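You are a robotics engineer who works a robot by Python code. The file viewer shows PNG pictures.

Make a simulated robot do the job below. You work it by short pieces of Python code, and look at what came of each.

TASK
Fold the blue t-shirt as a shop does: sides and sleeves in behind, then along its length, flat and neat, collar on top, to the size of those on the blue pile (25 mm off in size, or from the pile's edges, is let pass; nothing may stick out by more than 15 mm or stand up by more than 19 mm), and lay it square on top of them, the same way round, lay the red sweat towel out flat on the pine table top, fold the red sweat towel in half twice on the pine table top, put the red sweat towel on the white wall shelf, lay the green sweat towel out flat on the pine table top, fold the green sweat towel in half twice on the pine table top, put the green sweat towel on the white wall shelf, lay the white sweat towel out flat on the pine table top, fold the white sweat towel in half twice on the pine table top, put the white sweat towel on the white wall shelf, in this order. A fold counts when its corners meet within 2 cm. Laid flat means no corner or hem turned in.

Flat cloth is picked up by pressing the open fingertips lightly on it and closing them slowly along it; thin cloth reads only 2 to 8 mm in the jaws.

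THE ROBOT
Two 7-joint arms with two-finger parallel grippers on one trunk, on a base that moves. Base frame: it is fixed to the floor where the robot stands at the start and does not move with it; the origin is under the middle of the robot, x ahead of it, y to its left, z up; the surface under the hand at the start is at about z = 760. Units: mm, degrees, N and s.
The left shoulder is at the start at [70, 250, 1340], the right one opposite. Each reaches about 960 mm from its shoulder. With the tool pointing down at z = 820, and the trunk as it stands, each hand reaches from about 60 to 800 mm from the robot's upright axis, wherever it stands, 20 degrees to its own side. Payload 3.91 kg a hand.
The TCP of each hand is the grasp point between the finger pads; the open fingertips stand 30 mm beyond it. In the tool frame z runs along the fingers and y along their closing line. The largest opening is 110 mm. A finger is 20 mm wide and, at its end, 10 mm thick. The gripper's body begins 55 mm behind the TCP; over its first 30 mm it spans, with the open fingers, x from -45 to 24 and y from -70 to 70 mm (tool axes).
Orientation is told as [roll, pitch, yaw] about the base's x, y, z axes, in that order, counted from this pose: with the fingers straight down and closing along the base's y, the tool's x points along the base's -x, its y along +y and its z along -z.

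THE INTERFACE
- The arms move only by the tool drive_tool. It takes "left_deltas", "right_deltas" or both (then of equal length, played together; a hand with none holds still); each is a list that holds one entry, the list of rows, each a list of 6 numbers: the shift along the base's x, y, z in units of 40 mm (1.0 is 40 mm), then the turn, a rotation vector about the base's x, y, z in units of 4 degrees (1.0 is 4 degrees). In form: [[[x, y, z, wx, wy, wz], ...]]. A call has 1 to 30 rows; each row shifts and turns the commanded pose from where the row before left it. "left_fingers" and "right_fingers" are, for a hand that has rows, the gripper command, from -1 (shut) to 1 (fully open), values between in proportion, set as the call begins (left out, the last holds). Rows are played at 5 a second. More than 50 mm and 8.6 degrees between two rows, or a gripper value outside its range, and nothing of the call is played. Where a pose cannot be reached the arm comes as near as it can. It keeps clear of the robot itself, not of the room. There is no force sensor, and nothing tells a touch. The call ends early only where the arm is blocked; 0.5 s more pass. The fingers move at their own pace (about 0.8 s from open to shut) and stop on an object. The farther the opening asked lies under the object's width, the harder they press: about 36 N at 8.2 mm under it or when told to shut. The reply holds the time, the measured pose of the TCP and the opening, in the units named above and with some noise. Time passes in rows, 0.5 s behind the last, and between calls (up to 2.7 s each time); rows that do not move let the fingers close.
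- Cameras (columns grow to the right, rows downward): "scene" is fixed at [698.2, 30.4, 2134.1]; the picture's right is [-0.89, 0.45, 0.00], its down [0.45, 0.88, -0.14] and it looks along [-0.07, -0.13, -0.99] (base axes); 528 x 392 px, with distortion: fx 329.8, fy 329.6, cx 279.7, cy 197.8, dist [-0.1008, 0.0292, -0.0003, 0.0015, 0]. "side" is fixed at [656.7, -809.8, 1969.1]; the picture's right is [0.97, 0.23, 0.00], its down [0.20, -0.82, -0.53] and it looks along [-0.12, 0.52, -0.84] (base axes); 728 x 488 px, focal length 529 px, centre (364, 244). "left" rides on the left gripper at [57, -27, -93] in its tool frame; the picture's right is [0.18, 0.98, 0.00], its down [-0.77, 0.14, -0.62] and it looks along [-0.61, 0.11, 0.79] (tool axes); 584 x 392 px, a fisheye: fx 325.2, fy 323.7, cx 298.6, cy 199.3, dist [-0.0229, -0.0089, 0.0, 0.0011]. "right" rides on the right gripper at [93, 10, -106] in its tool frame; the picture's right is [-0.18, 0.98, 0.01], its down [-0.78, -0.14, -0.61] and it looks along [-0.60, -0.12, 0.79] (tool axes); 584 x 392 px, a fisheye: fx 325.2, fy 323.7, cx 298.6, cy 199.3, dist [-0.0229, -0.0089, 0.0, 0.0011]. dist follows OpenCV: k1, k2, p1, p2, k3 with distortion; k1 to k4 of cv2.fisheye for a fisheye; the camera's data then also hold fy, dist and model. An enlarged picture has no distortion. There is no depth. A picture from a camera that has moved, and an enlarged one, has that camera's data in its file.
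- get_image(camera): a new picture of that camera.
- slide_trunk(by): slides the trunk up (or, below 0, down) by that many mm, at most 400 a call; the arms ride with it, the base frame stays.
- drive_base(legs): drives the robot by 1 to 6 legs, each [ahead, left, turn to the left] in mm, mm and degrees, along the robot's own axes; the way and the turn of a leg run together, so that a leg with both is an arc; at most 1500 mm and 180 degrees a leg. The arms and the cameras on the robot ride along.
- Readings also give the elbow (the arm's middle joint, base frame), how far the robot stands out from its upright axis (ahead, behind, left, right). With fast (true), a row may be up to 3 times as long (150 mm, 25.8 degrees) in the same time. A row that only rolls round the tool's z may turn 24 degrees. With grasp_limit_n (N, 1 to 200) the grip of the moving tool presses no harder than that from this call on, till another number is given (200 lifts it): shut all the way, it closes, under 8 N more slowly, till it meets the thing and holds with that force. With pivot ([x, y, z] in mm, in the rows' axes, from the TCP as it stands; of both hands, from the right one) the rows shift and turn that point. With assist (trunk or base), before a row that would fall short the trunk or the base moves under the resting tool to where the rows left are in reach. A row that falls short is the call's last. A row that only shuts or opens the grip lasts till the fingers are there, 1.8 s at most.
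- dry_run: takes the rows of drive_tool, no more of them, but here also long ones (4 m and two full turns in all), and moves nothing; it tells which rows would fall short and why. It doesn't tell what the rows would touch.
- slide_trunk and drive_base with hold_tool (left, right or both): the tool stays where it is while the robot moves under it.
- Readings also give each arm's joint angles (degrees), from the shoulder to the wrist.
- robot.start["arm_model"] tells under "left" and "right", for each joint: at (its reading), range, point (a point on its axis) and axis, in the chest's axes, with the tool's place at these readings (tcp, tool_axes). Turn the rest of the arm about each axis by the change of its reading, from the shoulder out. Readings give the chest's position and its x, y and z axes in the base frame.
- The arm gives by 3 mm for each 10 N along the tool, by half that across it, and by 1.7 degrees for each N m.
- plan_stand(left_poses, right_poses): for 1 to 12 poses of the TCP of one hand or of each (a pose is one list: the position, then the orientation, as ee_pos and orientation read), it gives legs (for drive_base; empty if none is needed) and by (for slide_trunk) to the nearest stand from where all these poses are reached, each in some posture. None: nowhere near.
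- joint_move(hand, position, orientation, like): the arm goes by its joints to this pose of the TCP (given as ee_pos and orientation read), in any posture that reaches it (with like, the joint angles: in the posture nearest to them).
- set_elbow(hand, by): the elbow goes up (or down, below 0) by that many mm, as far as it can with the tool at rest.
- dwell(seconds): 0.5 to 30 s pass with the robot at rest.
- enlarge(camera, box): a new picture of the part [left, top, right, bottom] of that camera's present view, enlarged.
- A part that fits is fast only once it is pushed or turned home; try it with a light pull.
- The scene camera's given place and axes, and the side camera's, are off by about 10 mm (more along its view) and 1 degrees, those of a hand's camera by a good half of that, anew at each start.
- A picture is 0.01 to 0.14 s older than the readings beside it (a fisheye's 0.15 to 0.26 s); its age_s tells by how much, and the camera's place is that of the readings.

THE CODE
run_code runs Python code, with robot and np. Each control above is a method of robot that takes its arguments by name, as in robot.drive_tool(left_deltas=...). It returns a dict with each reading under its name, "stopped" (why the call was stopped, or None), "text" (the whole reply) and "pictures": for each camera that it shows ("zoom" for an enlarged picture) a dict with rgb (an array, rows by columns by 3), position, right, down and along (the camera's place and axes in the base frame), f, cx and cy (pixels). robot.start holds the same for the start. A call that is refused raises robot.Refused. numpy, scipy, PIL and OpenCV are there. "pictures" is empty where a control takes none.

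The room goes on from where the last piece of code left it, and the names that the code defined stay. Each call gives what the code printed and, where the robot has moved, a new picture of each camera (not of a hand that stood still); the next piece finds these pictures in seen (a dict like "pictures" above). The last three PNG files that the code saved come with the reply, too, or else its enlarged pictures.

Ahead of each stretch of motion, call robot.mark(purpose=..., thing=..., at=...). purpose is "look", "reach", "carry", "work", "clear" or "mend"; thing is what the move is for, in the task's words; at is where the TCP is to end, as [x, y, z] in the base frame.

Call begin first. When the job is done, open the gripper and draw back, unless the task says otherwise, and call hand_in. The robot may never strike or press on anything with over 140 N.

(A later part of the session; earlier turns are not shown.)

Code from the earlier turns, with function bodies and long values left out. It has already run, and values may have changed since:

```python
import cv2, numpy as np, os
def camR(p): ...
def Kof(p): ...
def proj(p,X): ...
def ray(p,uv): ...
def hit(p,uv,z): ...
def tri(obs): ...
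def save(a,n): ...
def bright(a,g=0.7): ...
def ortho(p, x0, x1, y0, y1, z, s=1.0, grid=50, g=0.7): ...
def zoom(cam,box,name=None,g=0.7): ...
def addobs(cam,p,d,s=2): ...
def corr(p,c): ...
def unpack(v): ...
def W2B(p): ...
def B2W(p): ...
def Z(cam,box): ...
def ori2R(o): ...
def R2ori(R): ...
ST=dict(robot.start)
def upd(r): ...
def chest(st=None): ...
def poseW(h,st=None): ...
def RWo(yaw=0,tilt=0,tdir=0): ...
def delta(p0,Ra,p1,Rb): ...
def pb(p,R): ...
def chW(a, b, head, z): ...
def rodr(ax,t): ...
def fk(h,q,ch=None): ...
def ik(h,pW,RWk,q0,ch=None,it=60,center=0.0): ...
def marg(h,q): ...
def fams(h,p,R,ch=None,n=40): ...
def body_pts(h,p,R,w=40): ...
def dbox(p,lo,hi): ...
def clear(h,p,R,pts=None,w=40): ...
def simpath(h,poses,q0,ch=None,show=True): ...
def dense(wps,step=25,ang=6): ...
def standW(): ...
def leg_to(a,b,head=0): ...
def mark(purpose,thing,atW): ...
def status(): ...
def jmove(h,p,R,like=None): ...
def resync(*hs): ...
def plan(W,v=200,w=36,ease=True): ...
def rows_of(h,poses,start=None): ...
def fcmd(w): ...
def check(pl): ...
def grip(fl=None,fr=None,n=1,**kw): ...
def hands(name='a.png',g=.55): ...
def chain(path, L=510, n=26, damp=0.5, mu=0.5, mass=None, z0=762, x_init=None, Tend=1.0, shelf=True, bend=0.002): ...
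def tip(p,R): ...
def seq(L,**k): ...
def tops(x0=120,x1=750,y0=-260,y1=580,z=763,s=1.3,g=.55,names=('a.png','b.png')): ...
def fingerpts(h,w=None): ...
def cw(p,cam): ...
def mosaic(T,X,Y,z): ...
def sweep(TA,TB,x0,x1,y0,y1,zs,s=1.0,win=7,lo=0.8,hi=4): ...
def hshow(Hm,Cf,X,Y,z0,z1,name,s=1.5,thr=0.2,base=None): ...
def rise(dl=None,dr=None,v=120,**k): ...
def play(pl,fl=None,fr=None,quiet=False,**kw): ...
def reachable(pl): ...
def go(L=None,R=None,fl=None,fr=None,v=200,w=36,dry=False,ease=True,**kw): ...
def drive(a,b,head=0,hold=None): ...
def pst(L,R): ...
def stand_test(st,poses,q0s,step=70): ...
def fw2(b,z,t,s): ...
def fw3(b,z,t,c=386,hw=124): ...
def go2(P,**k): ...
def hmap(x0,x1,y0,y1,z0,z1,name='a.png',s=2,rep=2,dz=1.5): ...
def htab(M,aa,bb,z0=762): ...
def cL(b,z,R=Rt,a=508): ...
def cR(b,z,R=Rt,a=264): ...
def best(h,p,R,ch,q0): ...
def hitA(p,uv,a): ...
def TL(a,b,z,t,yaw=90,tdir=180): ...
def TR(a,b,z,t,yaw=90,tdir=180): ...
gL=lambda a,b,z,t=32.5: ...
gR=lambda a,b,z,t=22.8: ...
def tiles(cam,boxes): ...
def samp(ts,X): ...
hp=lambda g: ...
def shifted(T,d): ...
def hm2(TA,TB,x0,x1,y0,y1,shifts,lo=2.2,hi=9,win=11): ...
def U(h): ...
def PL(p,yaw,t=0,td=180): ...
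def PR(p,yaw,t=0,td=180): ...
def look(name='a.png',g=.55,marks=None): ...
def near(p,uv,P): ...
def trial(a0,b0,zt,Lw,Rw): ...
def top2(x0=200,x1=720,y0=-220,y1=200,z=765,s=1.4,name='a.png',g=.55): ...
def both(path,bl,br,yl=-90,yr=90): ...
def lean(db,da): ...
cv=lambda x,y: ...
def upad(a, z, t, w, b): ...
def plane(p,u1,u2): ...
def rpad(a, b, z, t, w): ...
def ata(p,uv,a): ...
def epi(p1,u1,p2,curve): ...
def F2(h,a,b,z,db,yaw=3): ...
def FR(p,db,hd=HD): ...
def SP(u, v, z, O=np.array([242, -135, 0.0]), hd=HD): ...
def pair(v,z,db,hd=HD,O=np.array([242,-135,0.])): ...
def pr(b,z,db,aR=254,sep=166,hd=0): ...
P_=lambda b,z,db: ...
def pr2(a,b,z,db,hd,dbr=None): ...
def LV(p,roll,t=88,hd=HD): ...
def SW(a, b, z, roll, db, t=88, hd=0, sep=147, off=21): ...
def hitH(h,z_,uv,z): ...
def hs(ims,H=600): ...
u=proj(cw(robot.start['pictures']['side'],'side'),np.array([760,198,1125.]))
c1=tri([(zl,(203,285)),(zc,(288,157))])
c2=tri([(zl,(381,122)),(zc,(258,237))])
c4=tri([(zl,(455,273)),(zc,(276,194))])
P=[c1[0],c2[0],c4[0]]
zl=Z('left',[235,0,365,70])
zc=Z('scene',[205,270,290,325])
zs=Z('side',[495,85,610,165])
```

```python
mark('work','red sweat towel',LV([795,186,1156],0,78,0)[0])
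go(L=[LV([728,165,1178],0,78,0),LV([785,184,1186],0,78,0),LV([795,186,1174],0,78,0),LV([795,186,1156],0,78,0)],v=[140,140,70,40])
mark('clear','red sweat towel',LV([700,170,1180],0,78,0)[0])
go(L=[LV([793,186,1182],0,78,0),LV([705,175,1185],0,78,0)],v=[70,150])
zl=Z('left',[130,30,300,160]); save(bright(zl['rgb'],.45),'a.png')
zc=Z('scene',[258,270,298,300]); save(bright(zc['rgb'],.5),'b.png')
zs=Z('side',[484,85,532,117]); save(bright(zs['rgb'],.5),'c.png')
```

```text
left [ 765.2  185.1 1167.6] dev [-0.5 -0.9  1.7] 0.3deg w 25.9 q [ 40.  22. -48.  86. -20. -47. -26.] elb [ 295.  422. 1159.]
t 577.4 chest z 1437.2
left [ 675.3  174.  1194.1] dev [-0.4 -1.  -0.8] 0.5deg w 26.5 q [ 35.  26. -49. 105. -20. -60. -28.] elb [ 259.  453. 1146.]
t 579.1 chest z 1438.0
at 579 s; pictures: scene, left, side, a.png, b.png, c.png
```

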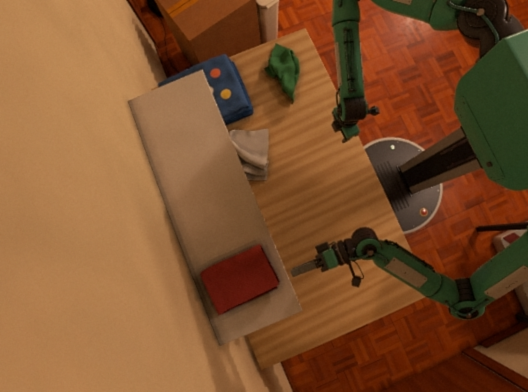

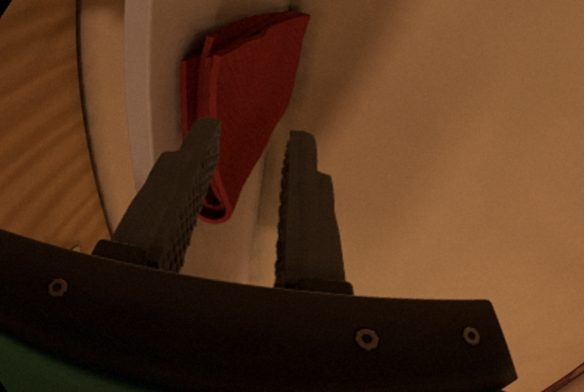

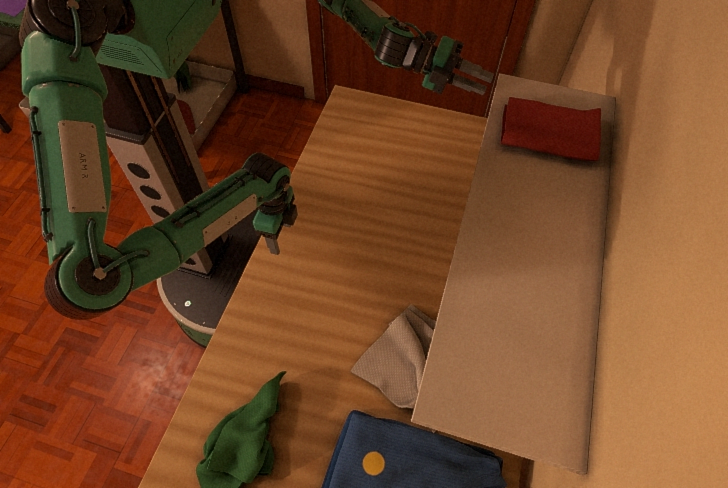

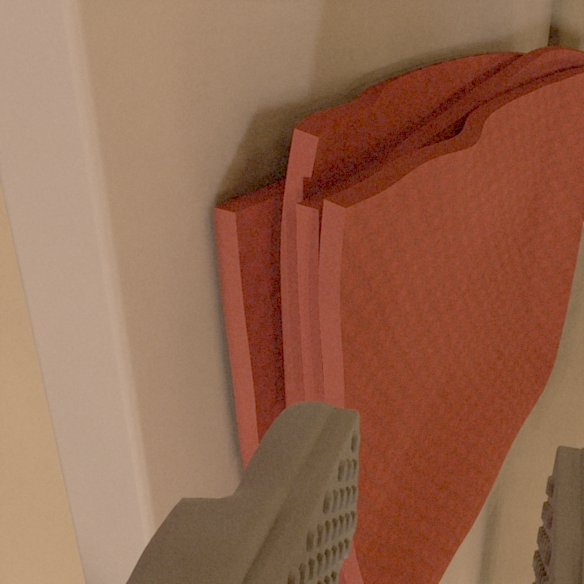

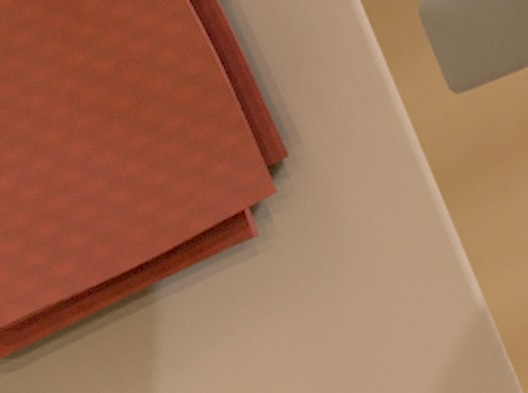

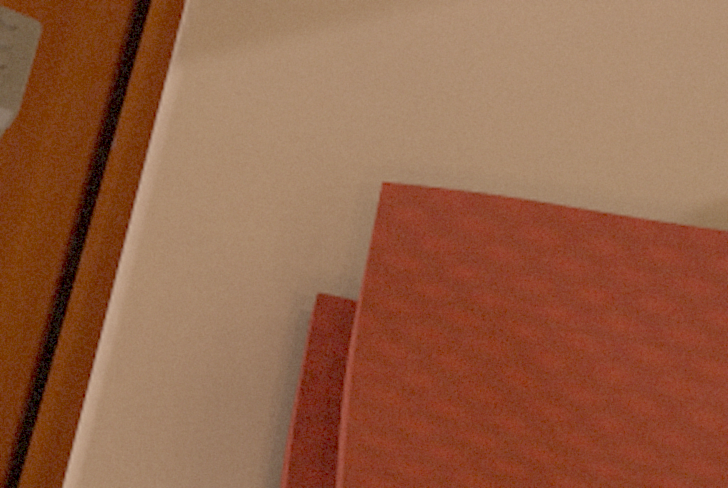

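```python
zs=Z('side',[175,360,315,488]); save(bright(zs['rgb'],.5),'a.png')
zc=Z('scene',[250,35,320,110]); save(bright(zc['rgb'],.5),'b.png')
zr=Z('right',[0,120,140,240]); save(bright(zr['rgb'],.5),'c.png')
```

```text
at 579 s; pictures: a.png, b.png, c.png
```

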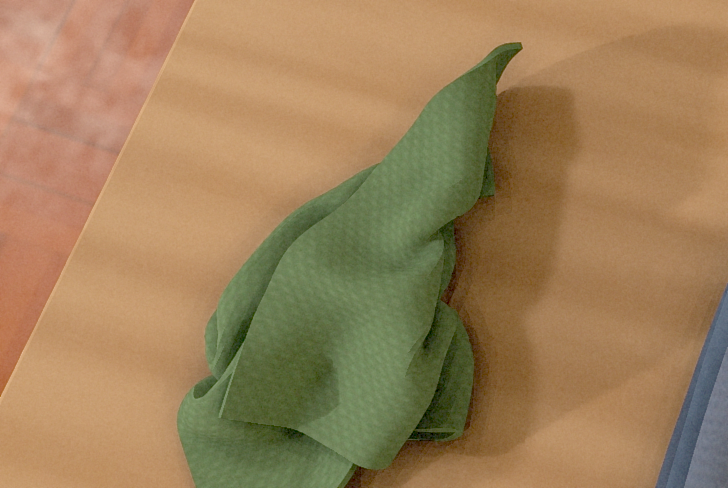

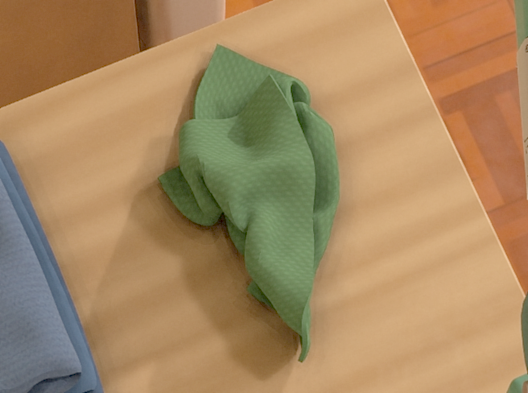

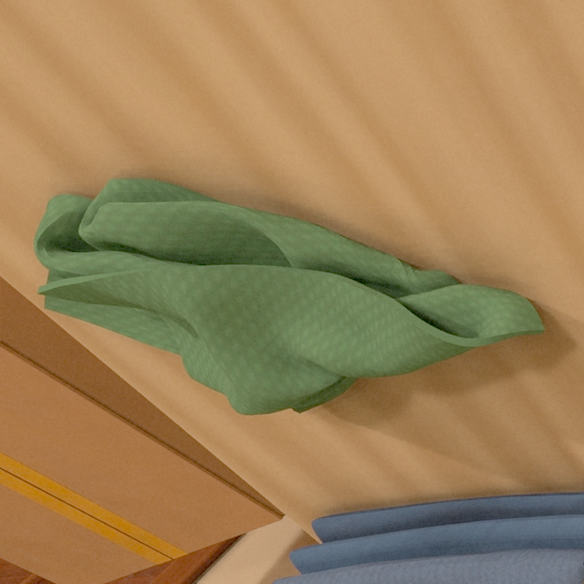

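```python
CA=tri([(zs,(220,417)),(zc,(271,76)),(zr,(40,291))]); CB=tri([(zs,(521,44)),(zc,(301,361)),(zr,(543,330))])
print(CA,CB,np.linalg.norm(CA[0]-CB[0]))
print('AB fixed only',tri([(zs,(220,417)),(zc,(271,76))]),tri([(zs,(521,44)),(zc,(301,361))]))
hemS=[(220,417),(235,370),(255,315),(275,268),(300,237),(340,207),(380,165),(410,128),(432,98),(460,76),(485,58),(500,45),(521,44)]
hemC=[(271,76),(288,100),(302,130),(312,160),(316,190),(312,230),(313,270),(310,295),(303,315),(302,340),(299,360)]
hemR=[(40,291),(80,278),(130,269),(190,266),(260,266),(320,272),(370,290),(410,314),(445,338),(480,345),(510,336),(543,330)]
pts=[]
for u in hemR:
    X,e=epi(zr,u,zc,hemC); X2,e2=epi(zr,u,zs,hemS); print(u,X,e,X2,e2); pts.append(X)
print('long from A',[epi(zs,u,zc,[(271,76),(255,95),(238,115),(215,120),(190,120),(180,130)]) for u in [(245,421),(270,425),(295,430),(330,448),(365,466)]])
zs2=Z('side',[255,362,300,407]); zc2=Z('scene',[278,80,304,106]); zr2=Z('right',[85,160,135,210])
save(hs([bright(x['rgb'],.5) for x in (zs2,zc2,zr2)],500),'a.png')
```

```text
(array([ 353.3, -682.2,  803.5]), [array([1. , 1.5]), array([-0. ,  2.8]), array([-7.6, -0.6])]) (array([ 428. , -439.2,  788.6]), [array([-0.3,  0.9]), array([0.5, 2.6]), array([-3.4,  0.8])]) 254.63837336085248
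AB fixed only (array([ 353.6, -682. ,  807.8]), [array([-0.3, -0.1]), array([-0.2,  0.1])]) (array([ 428.6, -439.8,  792.8]), [array([-0.5, -0.2]), array([-0.4,  0.2])])
(40, 291) [ 351.6 -666.7  810.4] 0.1 [ 352.6 -670.8  808. ] 0.0
(80, 278) [ 348.7 -641.1  808.6] 0.3 [ 349.7 -645.7  805.8] 0.1
(130, 269) [ 349.  -614.7  805.7] 0.4 [ 348.6 -613.8  806.4] 0.2
(190, 266) [ 353.5 -587.2  802.1] 0.3 [ 353.  -585.   803.7] 0.5
(260, 266) [ 362.7 -564.1  792.1] 0.9 [ 362.8 -562.7  792.8] 0.3
(320, 272) [ 373.9 -541.5  785.7] 0.3 [ 372.5 -538.7  788.4] 0.6
(370, 290) [ 385.3 -514.6  792.8] 0.8 [ 384.4 -511.5  795.2] 0.3
(410, 314) [ 397.8 -491.1  803.4] 0.1 [ 395.9 -487.2  807.1] 0.1
(445, 338) [ 410.7 -473.5  811.8] 0.4 [ 409.3 -470.9  814.2] 0.1
(480, 345) [ 419.3 -459.3  809.8] 0.5 [ 417.9 -456.6  812.2] 0.2
(510, 336) [ 423.6 -450.8  797.3] 0.4 [ 420.7 -446.1  802.1] 0.0
(543, 330) [ 429.2 -442.1  785.4] 4.4 [ 428.  -438.1  787.5] 0.8
long from A [(array([ 364.9, -679.3,  799.6]), np.float64(0.2)), (array([ 376.5, -676.5,  791.1]), np.float64(0.3)), (array([ 387.9, -674.2,  782.3]), np.float64(0.1)), (array([ 410.8, -677.2,  785. ]), np.float64(0.3)), (array([ 433.6, -680.2,  790.1]), np.float64(0.1))]
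at 579 s; pictures: a.png
```

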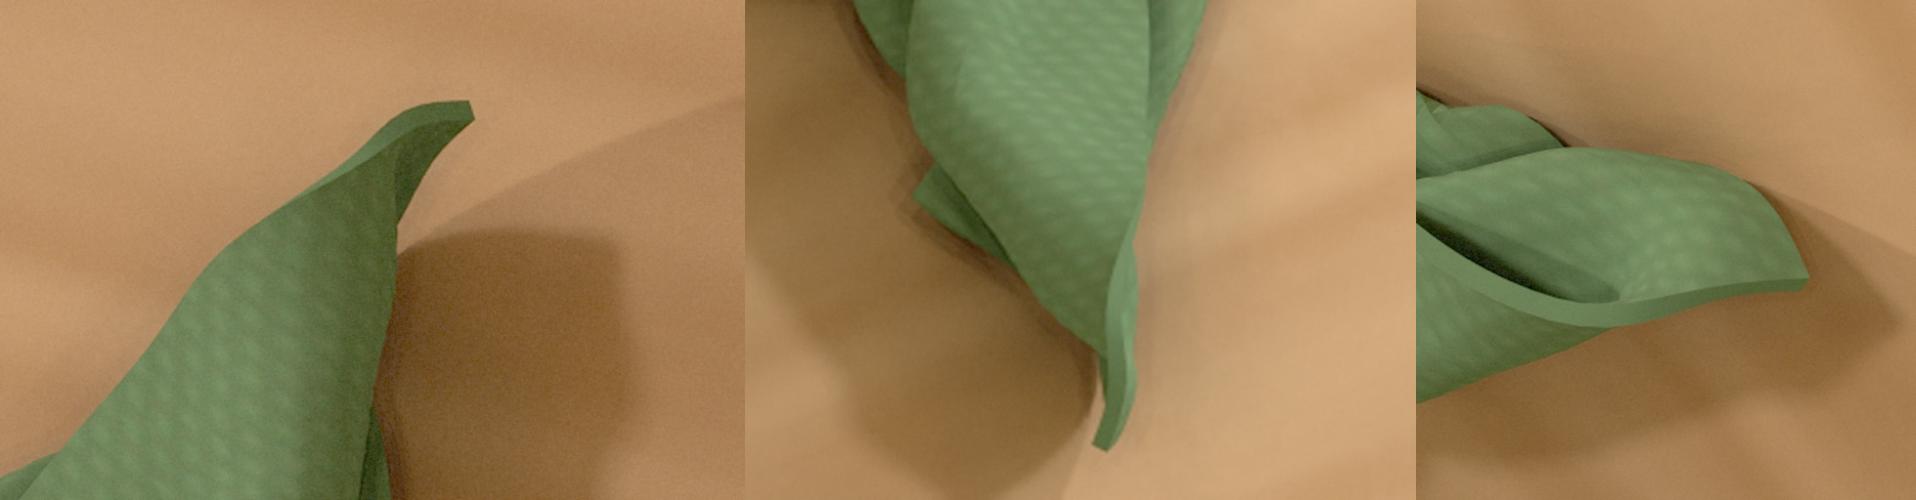

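```python
gA=PR([364,-660,797],90,55,180); gB=PL([417,-461,786],-118,38,62)
def back(g,d,dz=0): return (g[0]-d*g[1][:,2]+[0,0,dz],g[1])
b1=-470; sh=np.array([0,36.3-b1,0])
preA=back(gA,75,30); preB=back(gB,80,20)
pA=(preA[0]+sh,preA[1]); pB=(preB[0]+sh,preB[1]); print(pA[0],pB[0])
midL=PL([560,160,1060],-100,35,150)
midR=PR([325,-180,930],45,22,180)
pl=go(L=[midL,pB],R=[midR,pA],dry=True)
qL=simpath('left',pl['left'],ST['left_joint angles'],show=False)[-1][0]; qR=simpath('right',pl['right'],ST['right_joint angles'],show=False)[-1][0]
trial(-30,b1,1437,[preB,gB,PL([410,-440,880],-100,15,62),PL([400,-420,1000],-90,0),PL([380,-370,1186],-90,0)],[preA,gA,PR([380,-660,880],90,25),PR([395,-655,1000],90,0),PR([380,-614,1186],90,0)])
```

```text
[ 278.  -153.7  886.2] [448.8 105.1 896.4]
left err 0 margin 30 clear shelf/wall/table [ 50.3 290.  146. ] q end [ 42.2  30.3 -78.   81.   91.  -60.1 -82.4] elbow [ 281.9  474.5 1177.3]
right err 0 margin 15 clear shelf/wall/table [335.4 603.7 104.1] q end [ -1.   45.6 -76.2 113.9 -49.9 -68.   10.6] elbow [  43.2 -483.2 1145.1]
rows 16 dry: every row is in reach
left err 0 marg 16 clear [169. 433.  63.] qmin [  37.   21. -101.   68.   60.  -82.  -88.] qmax [ 96.  35. -78. 128.  91. -55.   3.]
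right err 0 marg 14 clear [266. 527.  27.] qmin [ -2.  38. -99.  97. -50. -84. -21.] qmax [ 93.  48. -66. 130.  87. -55.  12.]
at 579 s; pictures: scene, side
```

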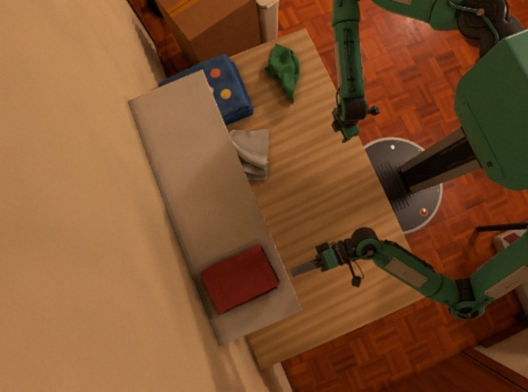

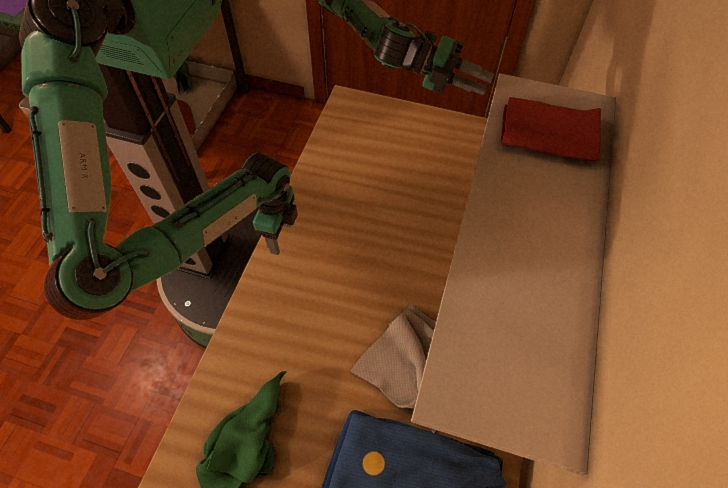

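```python
mark('reach','green sweat towel',gB[0])
go(L=[midL,pB],R=[midR,pA],fl=36,fr=30,v=220,w=40)
drive(-30,b1,0)
zl,zr=look('a.png',marks=[CA[0],CB[0]])
```

```text
left [448.4 104.6 896.4] dev [-0.4 -0.5  0. ] 0.3deg w 36.5 q [ 30.  26. -58.  82.  78. -72. -84.] elb [ 231.  450. 1125.]
right [ 278.2 -154.   886.3] dev [ 0.2 -0.3  0.1] 0.1deg w 30.4 q [  36.   41. -123.  114.  -37.  -89.   32.] elb [ 221. -460. 1179.]
t 583.1 chest z 1437.6
left [ 449.3 -399.   896.4] ori [  -0.1  -38.3 -118.2] w 36.5 q [ 29.8  26.3 -57.6  81.7  78.1 -72.4 -83.8] elb [ 233.   -51.9 1125. ]
right [ 278.8 -657.2  886.1] ori [-54.9  -0.1  89.8] w 30.4 q [  36.5   40.7 -123.2  114.3  -37.2  -89.1   32.3] elb [ 221.  -962.6 1179. ]
stand [ -28.2 -467.    -0.2] chest z 1437.6 t 586.5 stopped None
at 587 s; pictures: scene, right, left, side, a.png
```

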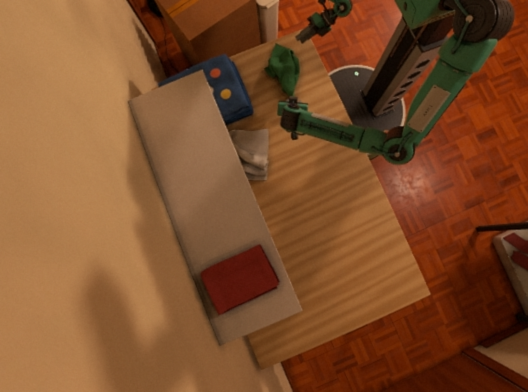

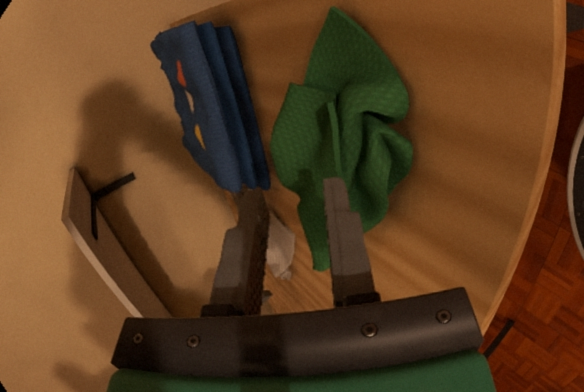

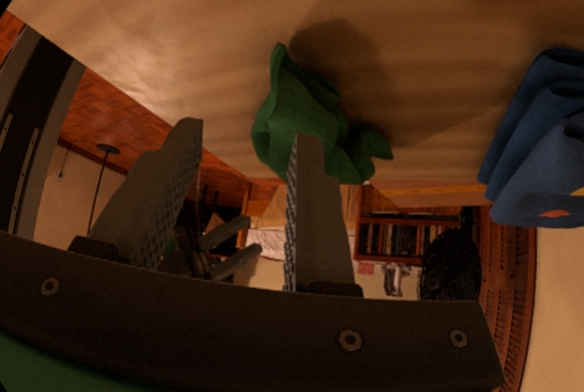

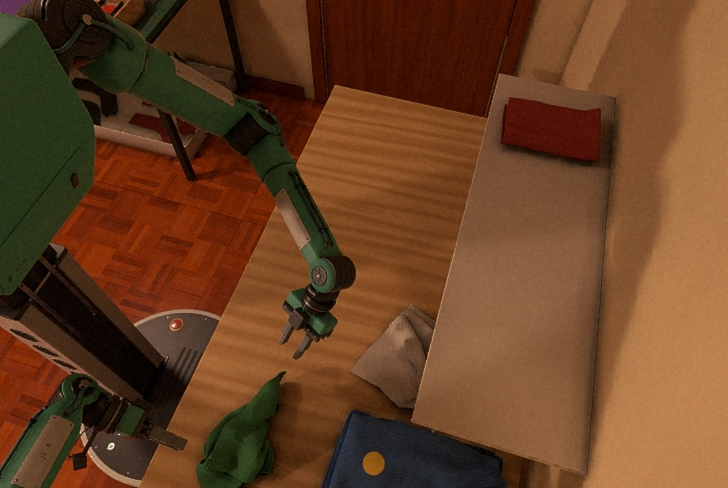

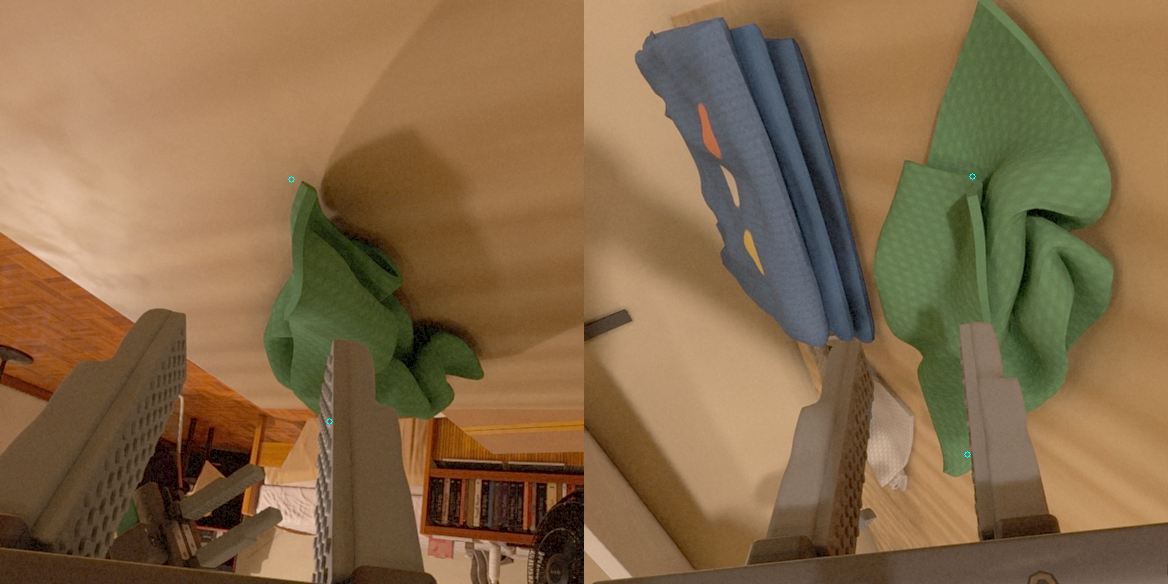

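```python
def nearH(h,z_,uv,P):
    R_=poseW(h)[1]; c={'right':(2.7,1.5),'left':(-2.6,-0.6)}[h]; d0={'right':160,'left':135}[h]
    d=ray(z_,uv)[0]; d=d/np.linalg.norm(d)+(R_[:,0]*c[0]+R_[:,1]*c[1])/d0; d/=np.linalg.norm(d); o=np.array(z_['position'])
    return o+d*((np.array(P,float)-o)@d)
def toolc(g,P): # point in the frame of fingertip pose g
    return (np.array(P,float)-(g[0]+30*g[1][:,2]))@g[1]
A1=nearH('right',zr,(386,196),[353.6,-682,806]); B1=nearH('left',zl,(306,183),[428.6,-440,791+3.7])
print(A1,B1)
print('A in tool',toolc(gA,A1),'B in tool',toolc(gB,B1))
for P,uv in (([350,-645,807],(397,275)),([349,-630,806],(400,315))): print(nearH('right',zr,uv,P),toolc(gA,nearH('right',zr,uv,P)))
for P,uv in (([423,-449,803],(298,215)),([419,-458,814],(297,255)),([410,-472,816],(293,310)),([420,-450,770],(325,210))): print(nearH('left',zl,uv,P),toolc(gB,nearH('left',zl,uv,P)))
zl2=Z('left',[240,30,340,130]); zr2=Z('right',[280,70,380,190]); save(hs([bright(x['rgb'],.5) for x in (zl2,zr2)],584),'a.png')
```

```text
[ 351.3 -679.1  804.7] [ 432.1 -441.2  793.8]
A in tool [ 19.1   0.1 -15.4] B in tool [ 16.9   4.1 -18.4]
[ 348.7 -643.9  806.4] [-16.1   0.3 -18.4]
[ 346.9 -624.6  809. ] [-35.4  -0.8 -21.5]
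[ 426.6 -448.6  800.1] [  5.8   2.6 -17.7]
[ 423.5 -457.6  810. ] [ -7.8   4.2 -19.7]
[ 414.2 -477.5  821.4] [-32.    5.3 -15.2]
[ 428.1 -466.4  784.2] [ 3.7 12.4  4.1]
at 587 s; pictures: a.png
```

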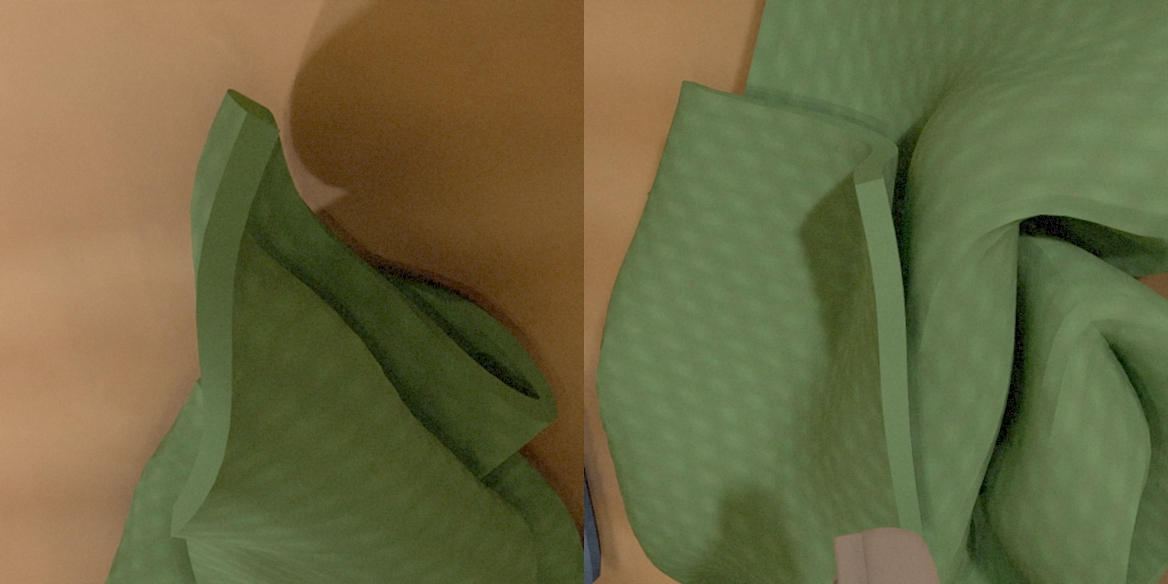

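```python
def adj(g,d): return (g[0]+g[1]@np.array(d,float),g[1])
gA2=adj(gA,[1,-3,2]); gB2=adj(gB,[0,3.5,0])
mark('reach','green sweat towel',gB2[0])
go(L=[back(gB2,40),gB2],R=[back(gA2,40),gA2],fl=34,fr=23,v=[120,60])
zl,zr=look('a.png')
```

```text
left [ 428.8 -446.2  813.2] dev [ 0.1  0.1 -0.1] 0.3deg w 34.1 q [ 27.  18. -60.  69.  74. -65. -89.] elb [ 226. -108. 1098.]
right [ 342.4 -660.4  814.4] dev [-0.4  0.6 -0.1] 0.2deg w 23.4 q [  37.   36. -120.   98.  -34.  -77.   38.] elb [ 235. -937. 1166.]
t 588.9 chest z 1437.5
at 589 s; pictures: scene, right, left, side, a.png
```

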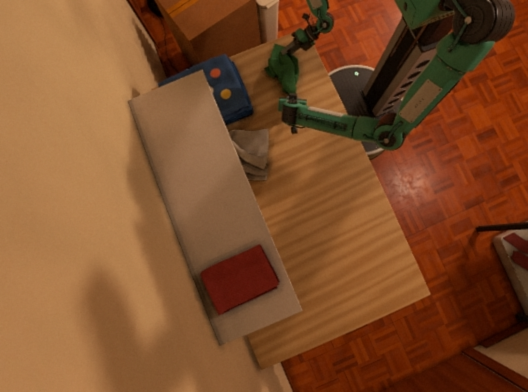

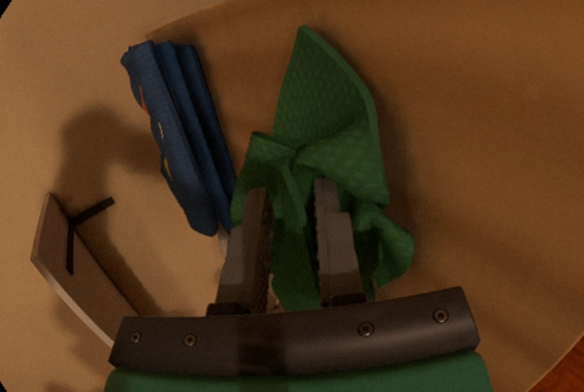

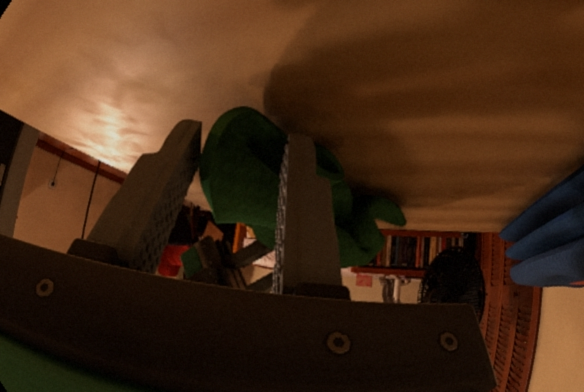

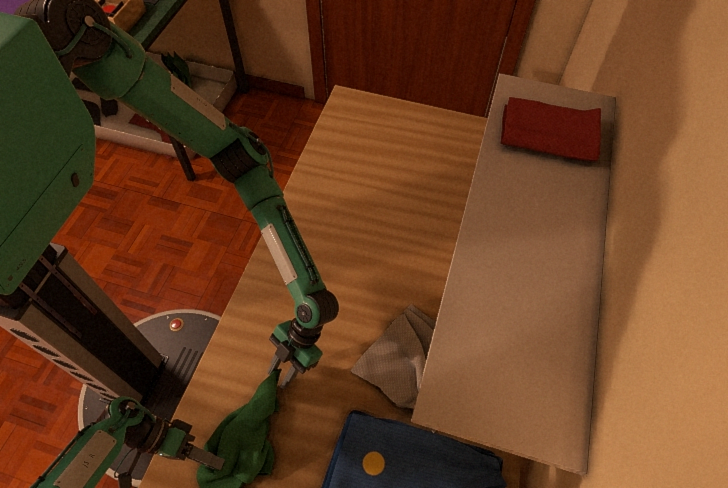

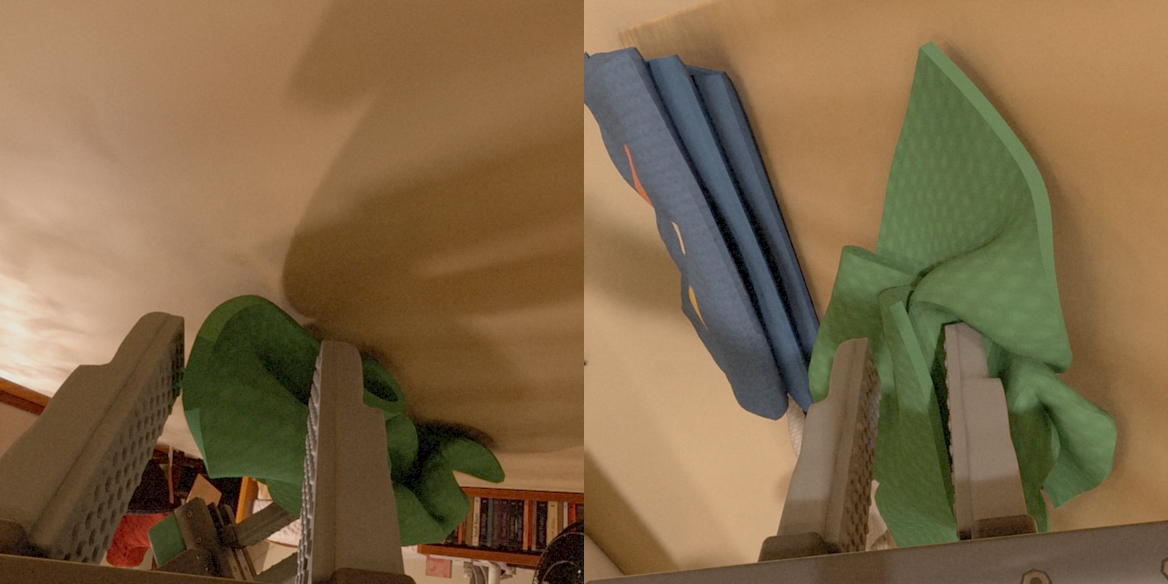

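```python
zl2=Z('left',[170,90,330,250]); zr2=Z('right',[240,130,360,280]); 
ims=[]
for z_,h,g in((zl2,'left',gB2),(zr2,'right',gA2)):
    im=bright(z_['rgb'],.45).copy(); tp=g[0]+30*g[1][:,2]
    for x in (18,0,-18):
        for zz in (0,-10,-20):
            u=proj(z_,tp+g[1]@np.array([x,0,zz])); cv2.circle(im,tuple(int(v) for v in u),3,(255,255,0) if x==18 else (0,255,255),1)
    ims.append(im)
save(np.hstack(ims),'a.png')
zs=Z('side',[175,350,315,488]); save(bright(zs['rgb'],.5),'b.png')
zc=Z('scene',[262,35,322,105]); save(bright(zc['rgb'],.5),'c.png')
```

```text
at 589 s; pictures: a.png, b.png, c.png
```

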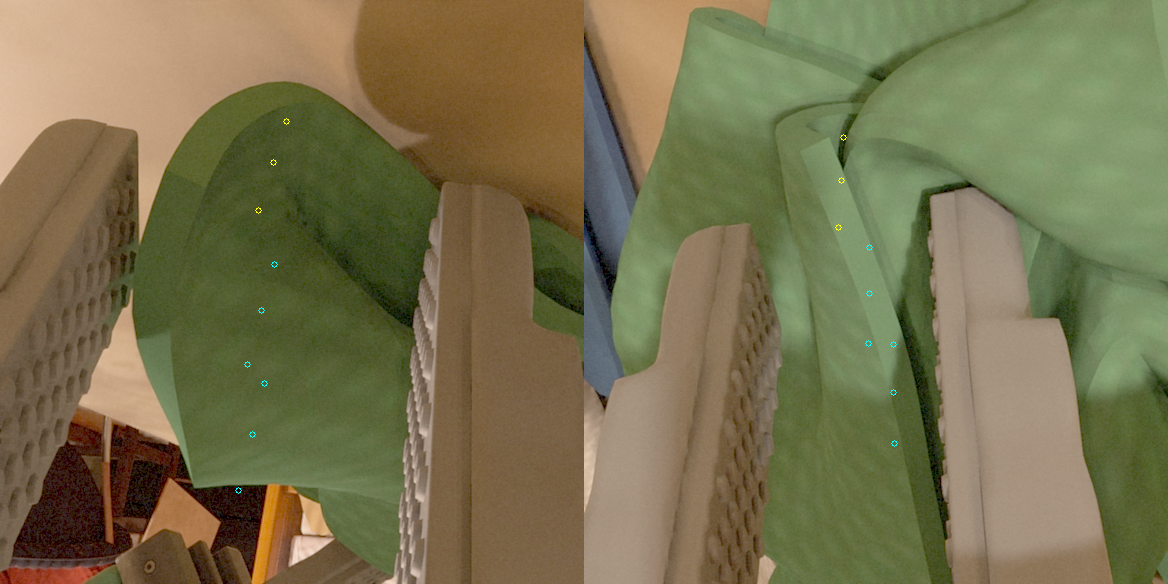

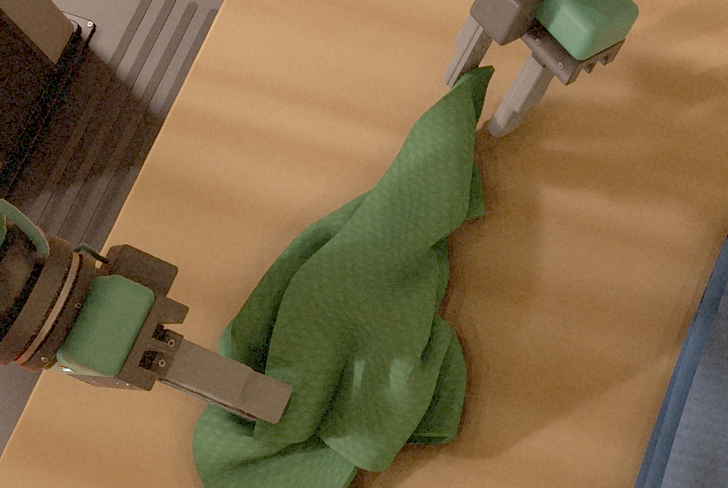

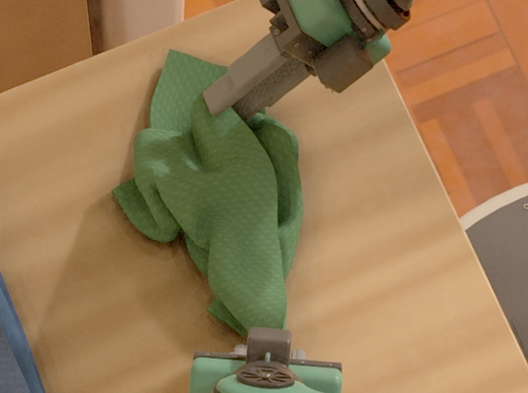

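```python
X,e=tri([(zs,(255,433)),(zr2,(231,143))]); print(X,e,toolc(gA2,X))
for uv in [(231,143),(265,220),(295,300),(318,380),(335,470)]:
    X,e=epi(zr2,uv,zs,[(255,433),(260,400),(266,370),(270,340),(278,310),(290,280)]); print(uv,X,e,toolc(gA2,X))
zs2=Z('side',[195,445,245,488]); save(bright(zs2['rgb'],.5),'a.png')
```

```text
[ 367.4 -681.6  801.4] [array([-0.2, -2.3]), array([-2.7, -9.6])] [20.6 -3.4 -2.3]
(231, 143) [ 367.3 -680.1  801.4] 0.8 [19.1 -3.3 -2.4]
(265, 220) [ 364.  -669.3  801. ] 0.9 [ 8.3 -1.1 -4.8]
(295, 300) [ 361.  -657.2  801. ] 1.4 [-3.8  0.6 -7.3]
(318, 380) [ 358.1 -645.3  801.9] 0.1 [-15.7   1.6 -10.3]
(335, 470) [ 354.8 -631.2  804.3] 1.1 [-29.8   1.5 -14.3]
at 589 s; pictures: a.png
```

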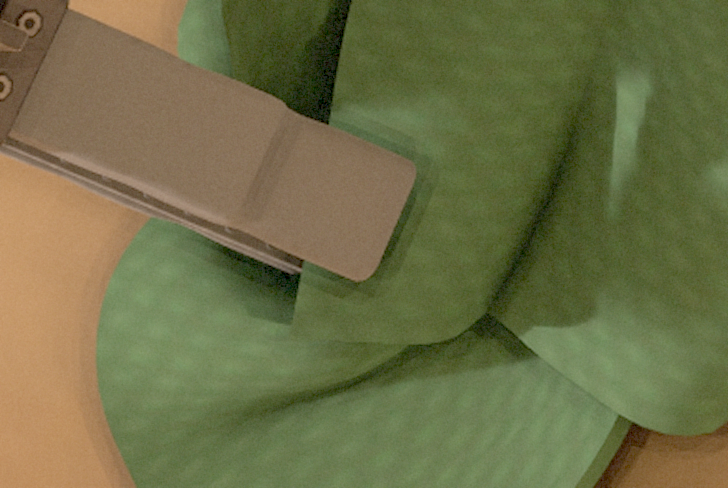

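```python
gA3=adj(gA2,[1,-12,8])
play({'right':[adj(gA2,[0,-6,0]),adj(gA2,[0.5,-11,2]),adj(gA2,[1,-12,6]),gA3,gA3],'left':[gB2]*5},fl=0,grasp_limit_n=30)
zr2=Z('right',[240,130,360,280]); im=bright(zr2['rgb'],.45).copy(); g=gA3; tp=g[0]+30*g[1][:,2]
for x in (18,0,-18):
    for zz in (0,-10,-20):
        u=proj(zr2,tp+g[1]@np.array([x,6,zz])); cv2.circle(im,tuple(int(v) for v in u),3,(255,255,0) if x==18 else (0,255,255),1)
zl2=Z('left',[170,90,330,250]); zs2=Z('side',[195,445,245,488])
save(hs([bright(zl2['rgb'],.45),im,bright(zs2['rgb'],.5)],500),'a.png')
```

```text
right [ 356.2 -661.5  819.9] dev [-0.   0.5  0.1] 0.2deg w 23.4 q [  39.   36. -120.   98.  -33.  -77.   37.] elb [ 242. -938. 1173.]
left [ 428.8 -446.2  813.6] dev [0.1 0.1 0.3] 0.3deg w 2.9 q [ 27.  18. -60.  69.  74. -65. -89.] elb [ 226. -109. 1098.]
t 590.2 chest z 1437.9
at 590 s; pictures: scene, right, left, side, a.png
```

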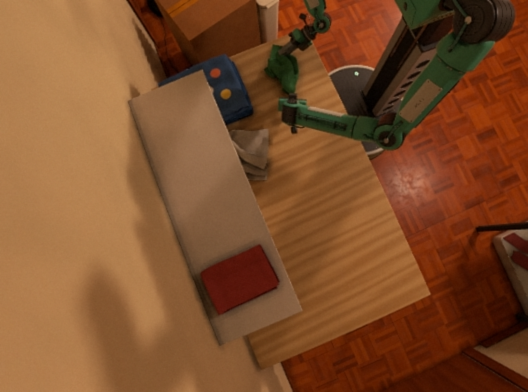

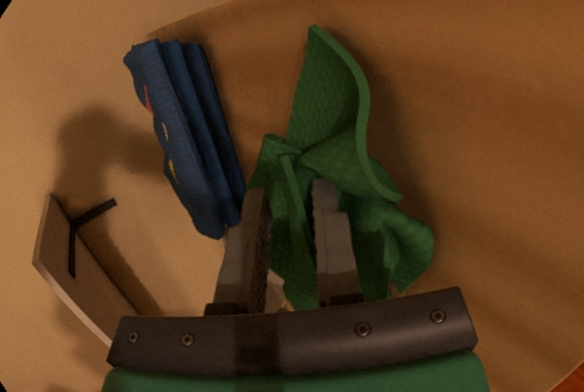

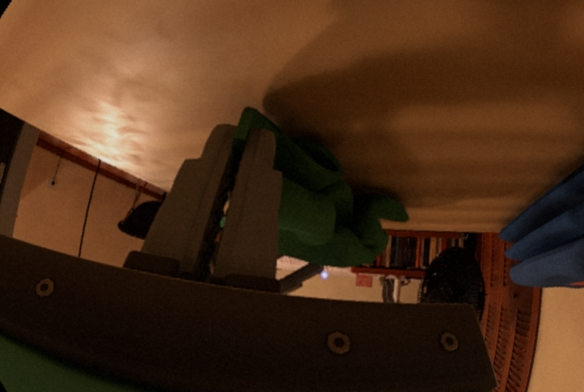

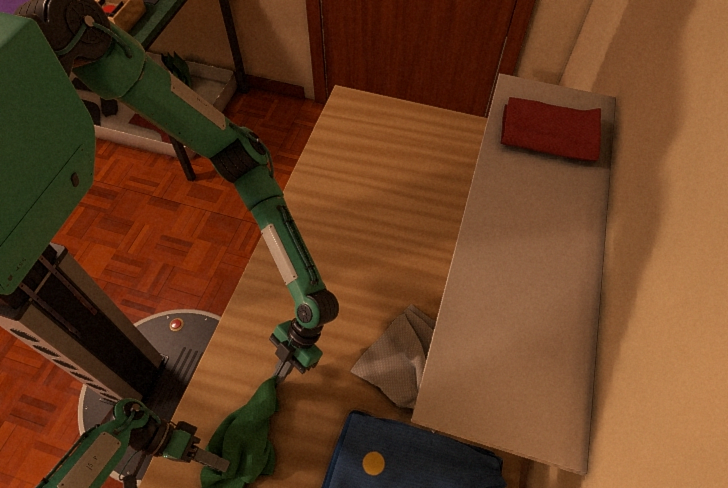

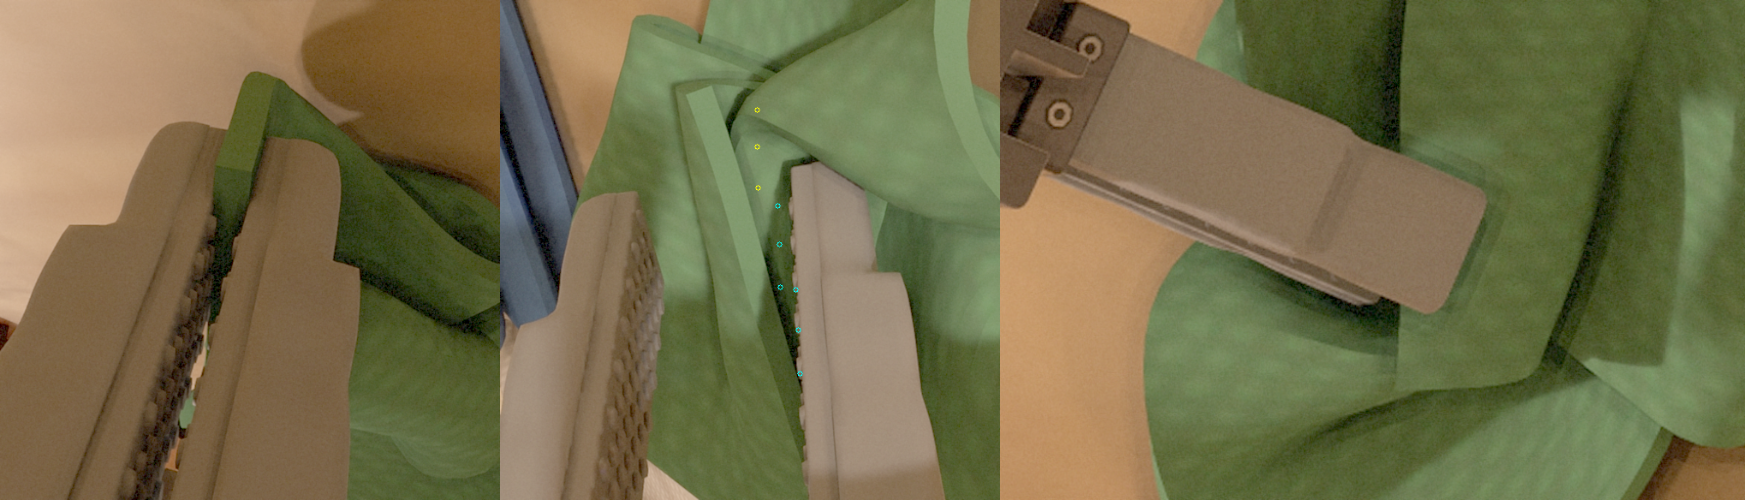

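```python
gA4=adj(gA3,[-2,9,1])
play({'right':[adj(gA3,[-1,2,0]),adj(gA3,[-2,6,0.5]),gA4,gA4,gA4]},fr=0,grasp_limit_n=30)
zr2=Z('right',[240,130,360,280]); zs2=Z('side',[195,445,245,488])
save(hs([bright(zr2['rgb'],.45),bright(zs2['rgb'],.5)],584),'a.png')
```

```text
right [ 351.7 -659.3  811.5] dev [-0.1  0.7 -0.3] 0.2deg w 2.6 q [  38.   36. -120.   97.  -34.  -77.   38.] elb [ 239. -933. 1166.]
t 591.3 chest z 1437.9
at 591 s; pictures: scene, right, side, a.png
```

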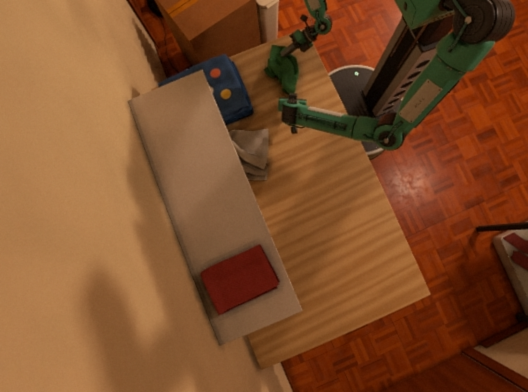

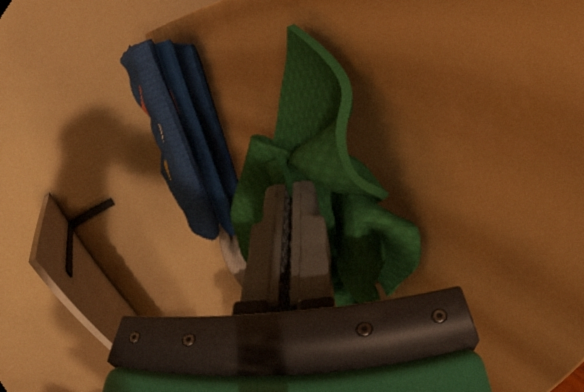

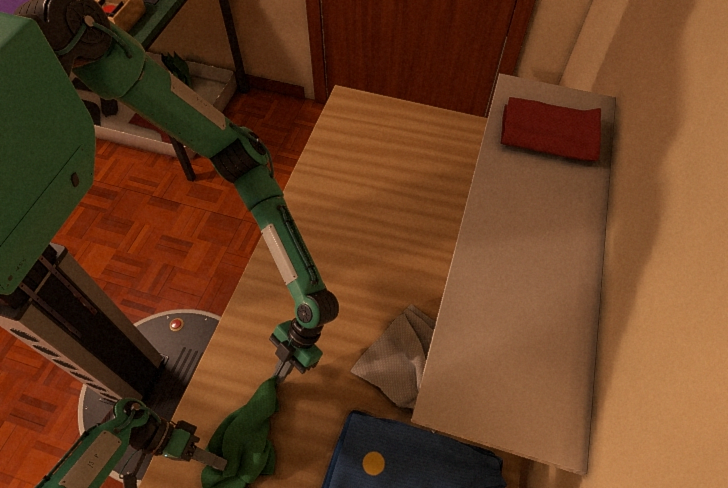

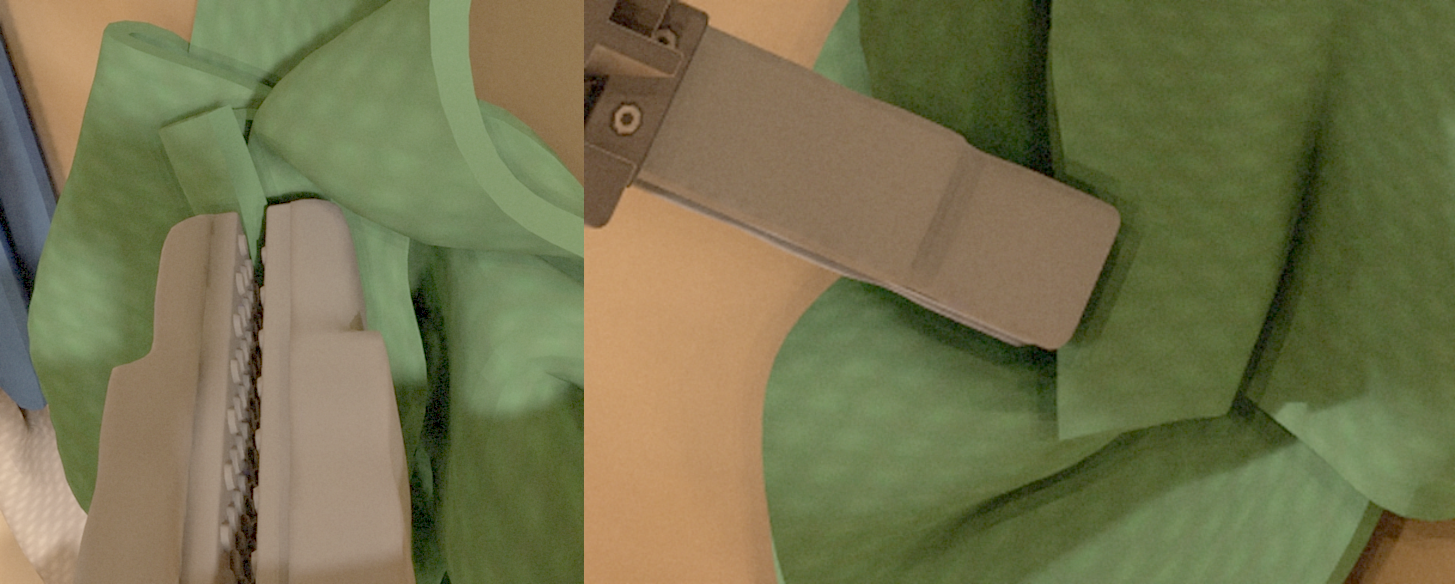

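```python
Lw=[PL([410,-450,870],-108,24,62),PL([395,-428,1000],-95,6,62),PL([385,-400,1195],-90,0)]
Rw=[PR([372,-660,875],90,36),PR([385,-650,1000],90,10),PR([385,-630,1195],90,0)]
mark('work','green sweat towel',Lw[-1][0])
go(L=Lw,R=Rw,v=[100,150,180],w=30)
zs=Z('side',[100,200,380,488]); zl=Z('left',[100,20,460,380]); zr=Z('right',[100,20,460,380])
save(hs([bright(x['rgb'],.55) for x in (zs,zl,zr)],520),'a.png')
```

```text
left [ 385.4 -399.3 1229.2] dev [0.4 0.7 0.5] 0.2deg w 2.8 q [  76.   30.  -78.  126.   82. -101.    5.] elb [ 390.  -33. 1353.]
right [ 384.2 -629.3 1224.2] dev [-0.8  0.7  0.2] 0.3deg w 2.5 q [ 92.  47. -96. 133.  87. -86.  -5.] elb [ 328. -996. 1444.]
t 595.0 chest z 1437.5
at 596 s; pictures: scene, right, left, side, a.png
```

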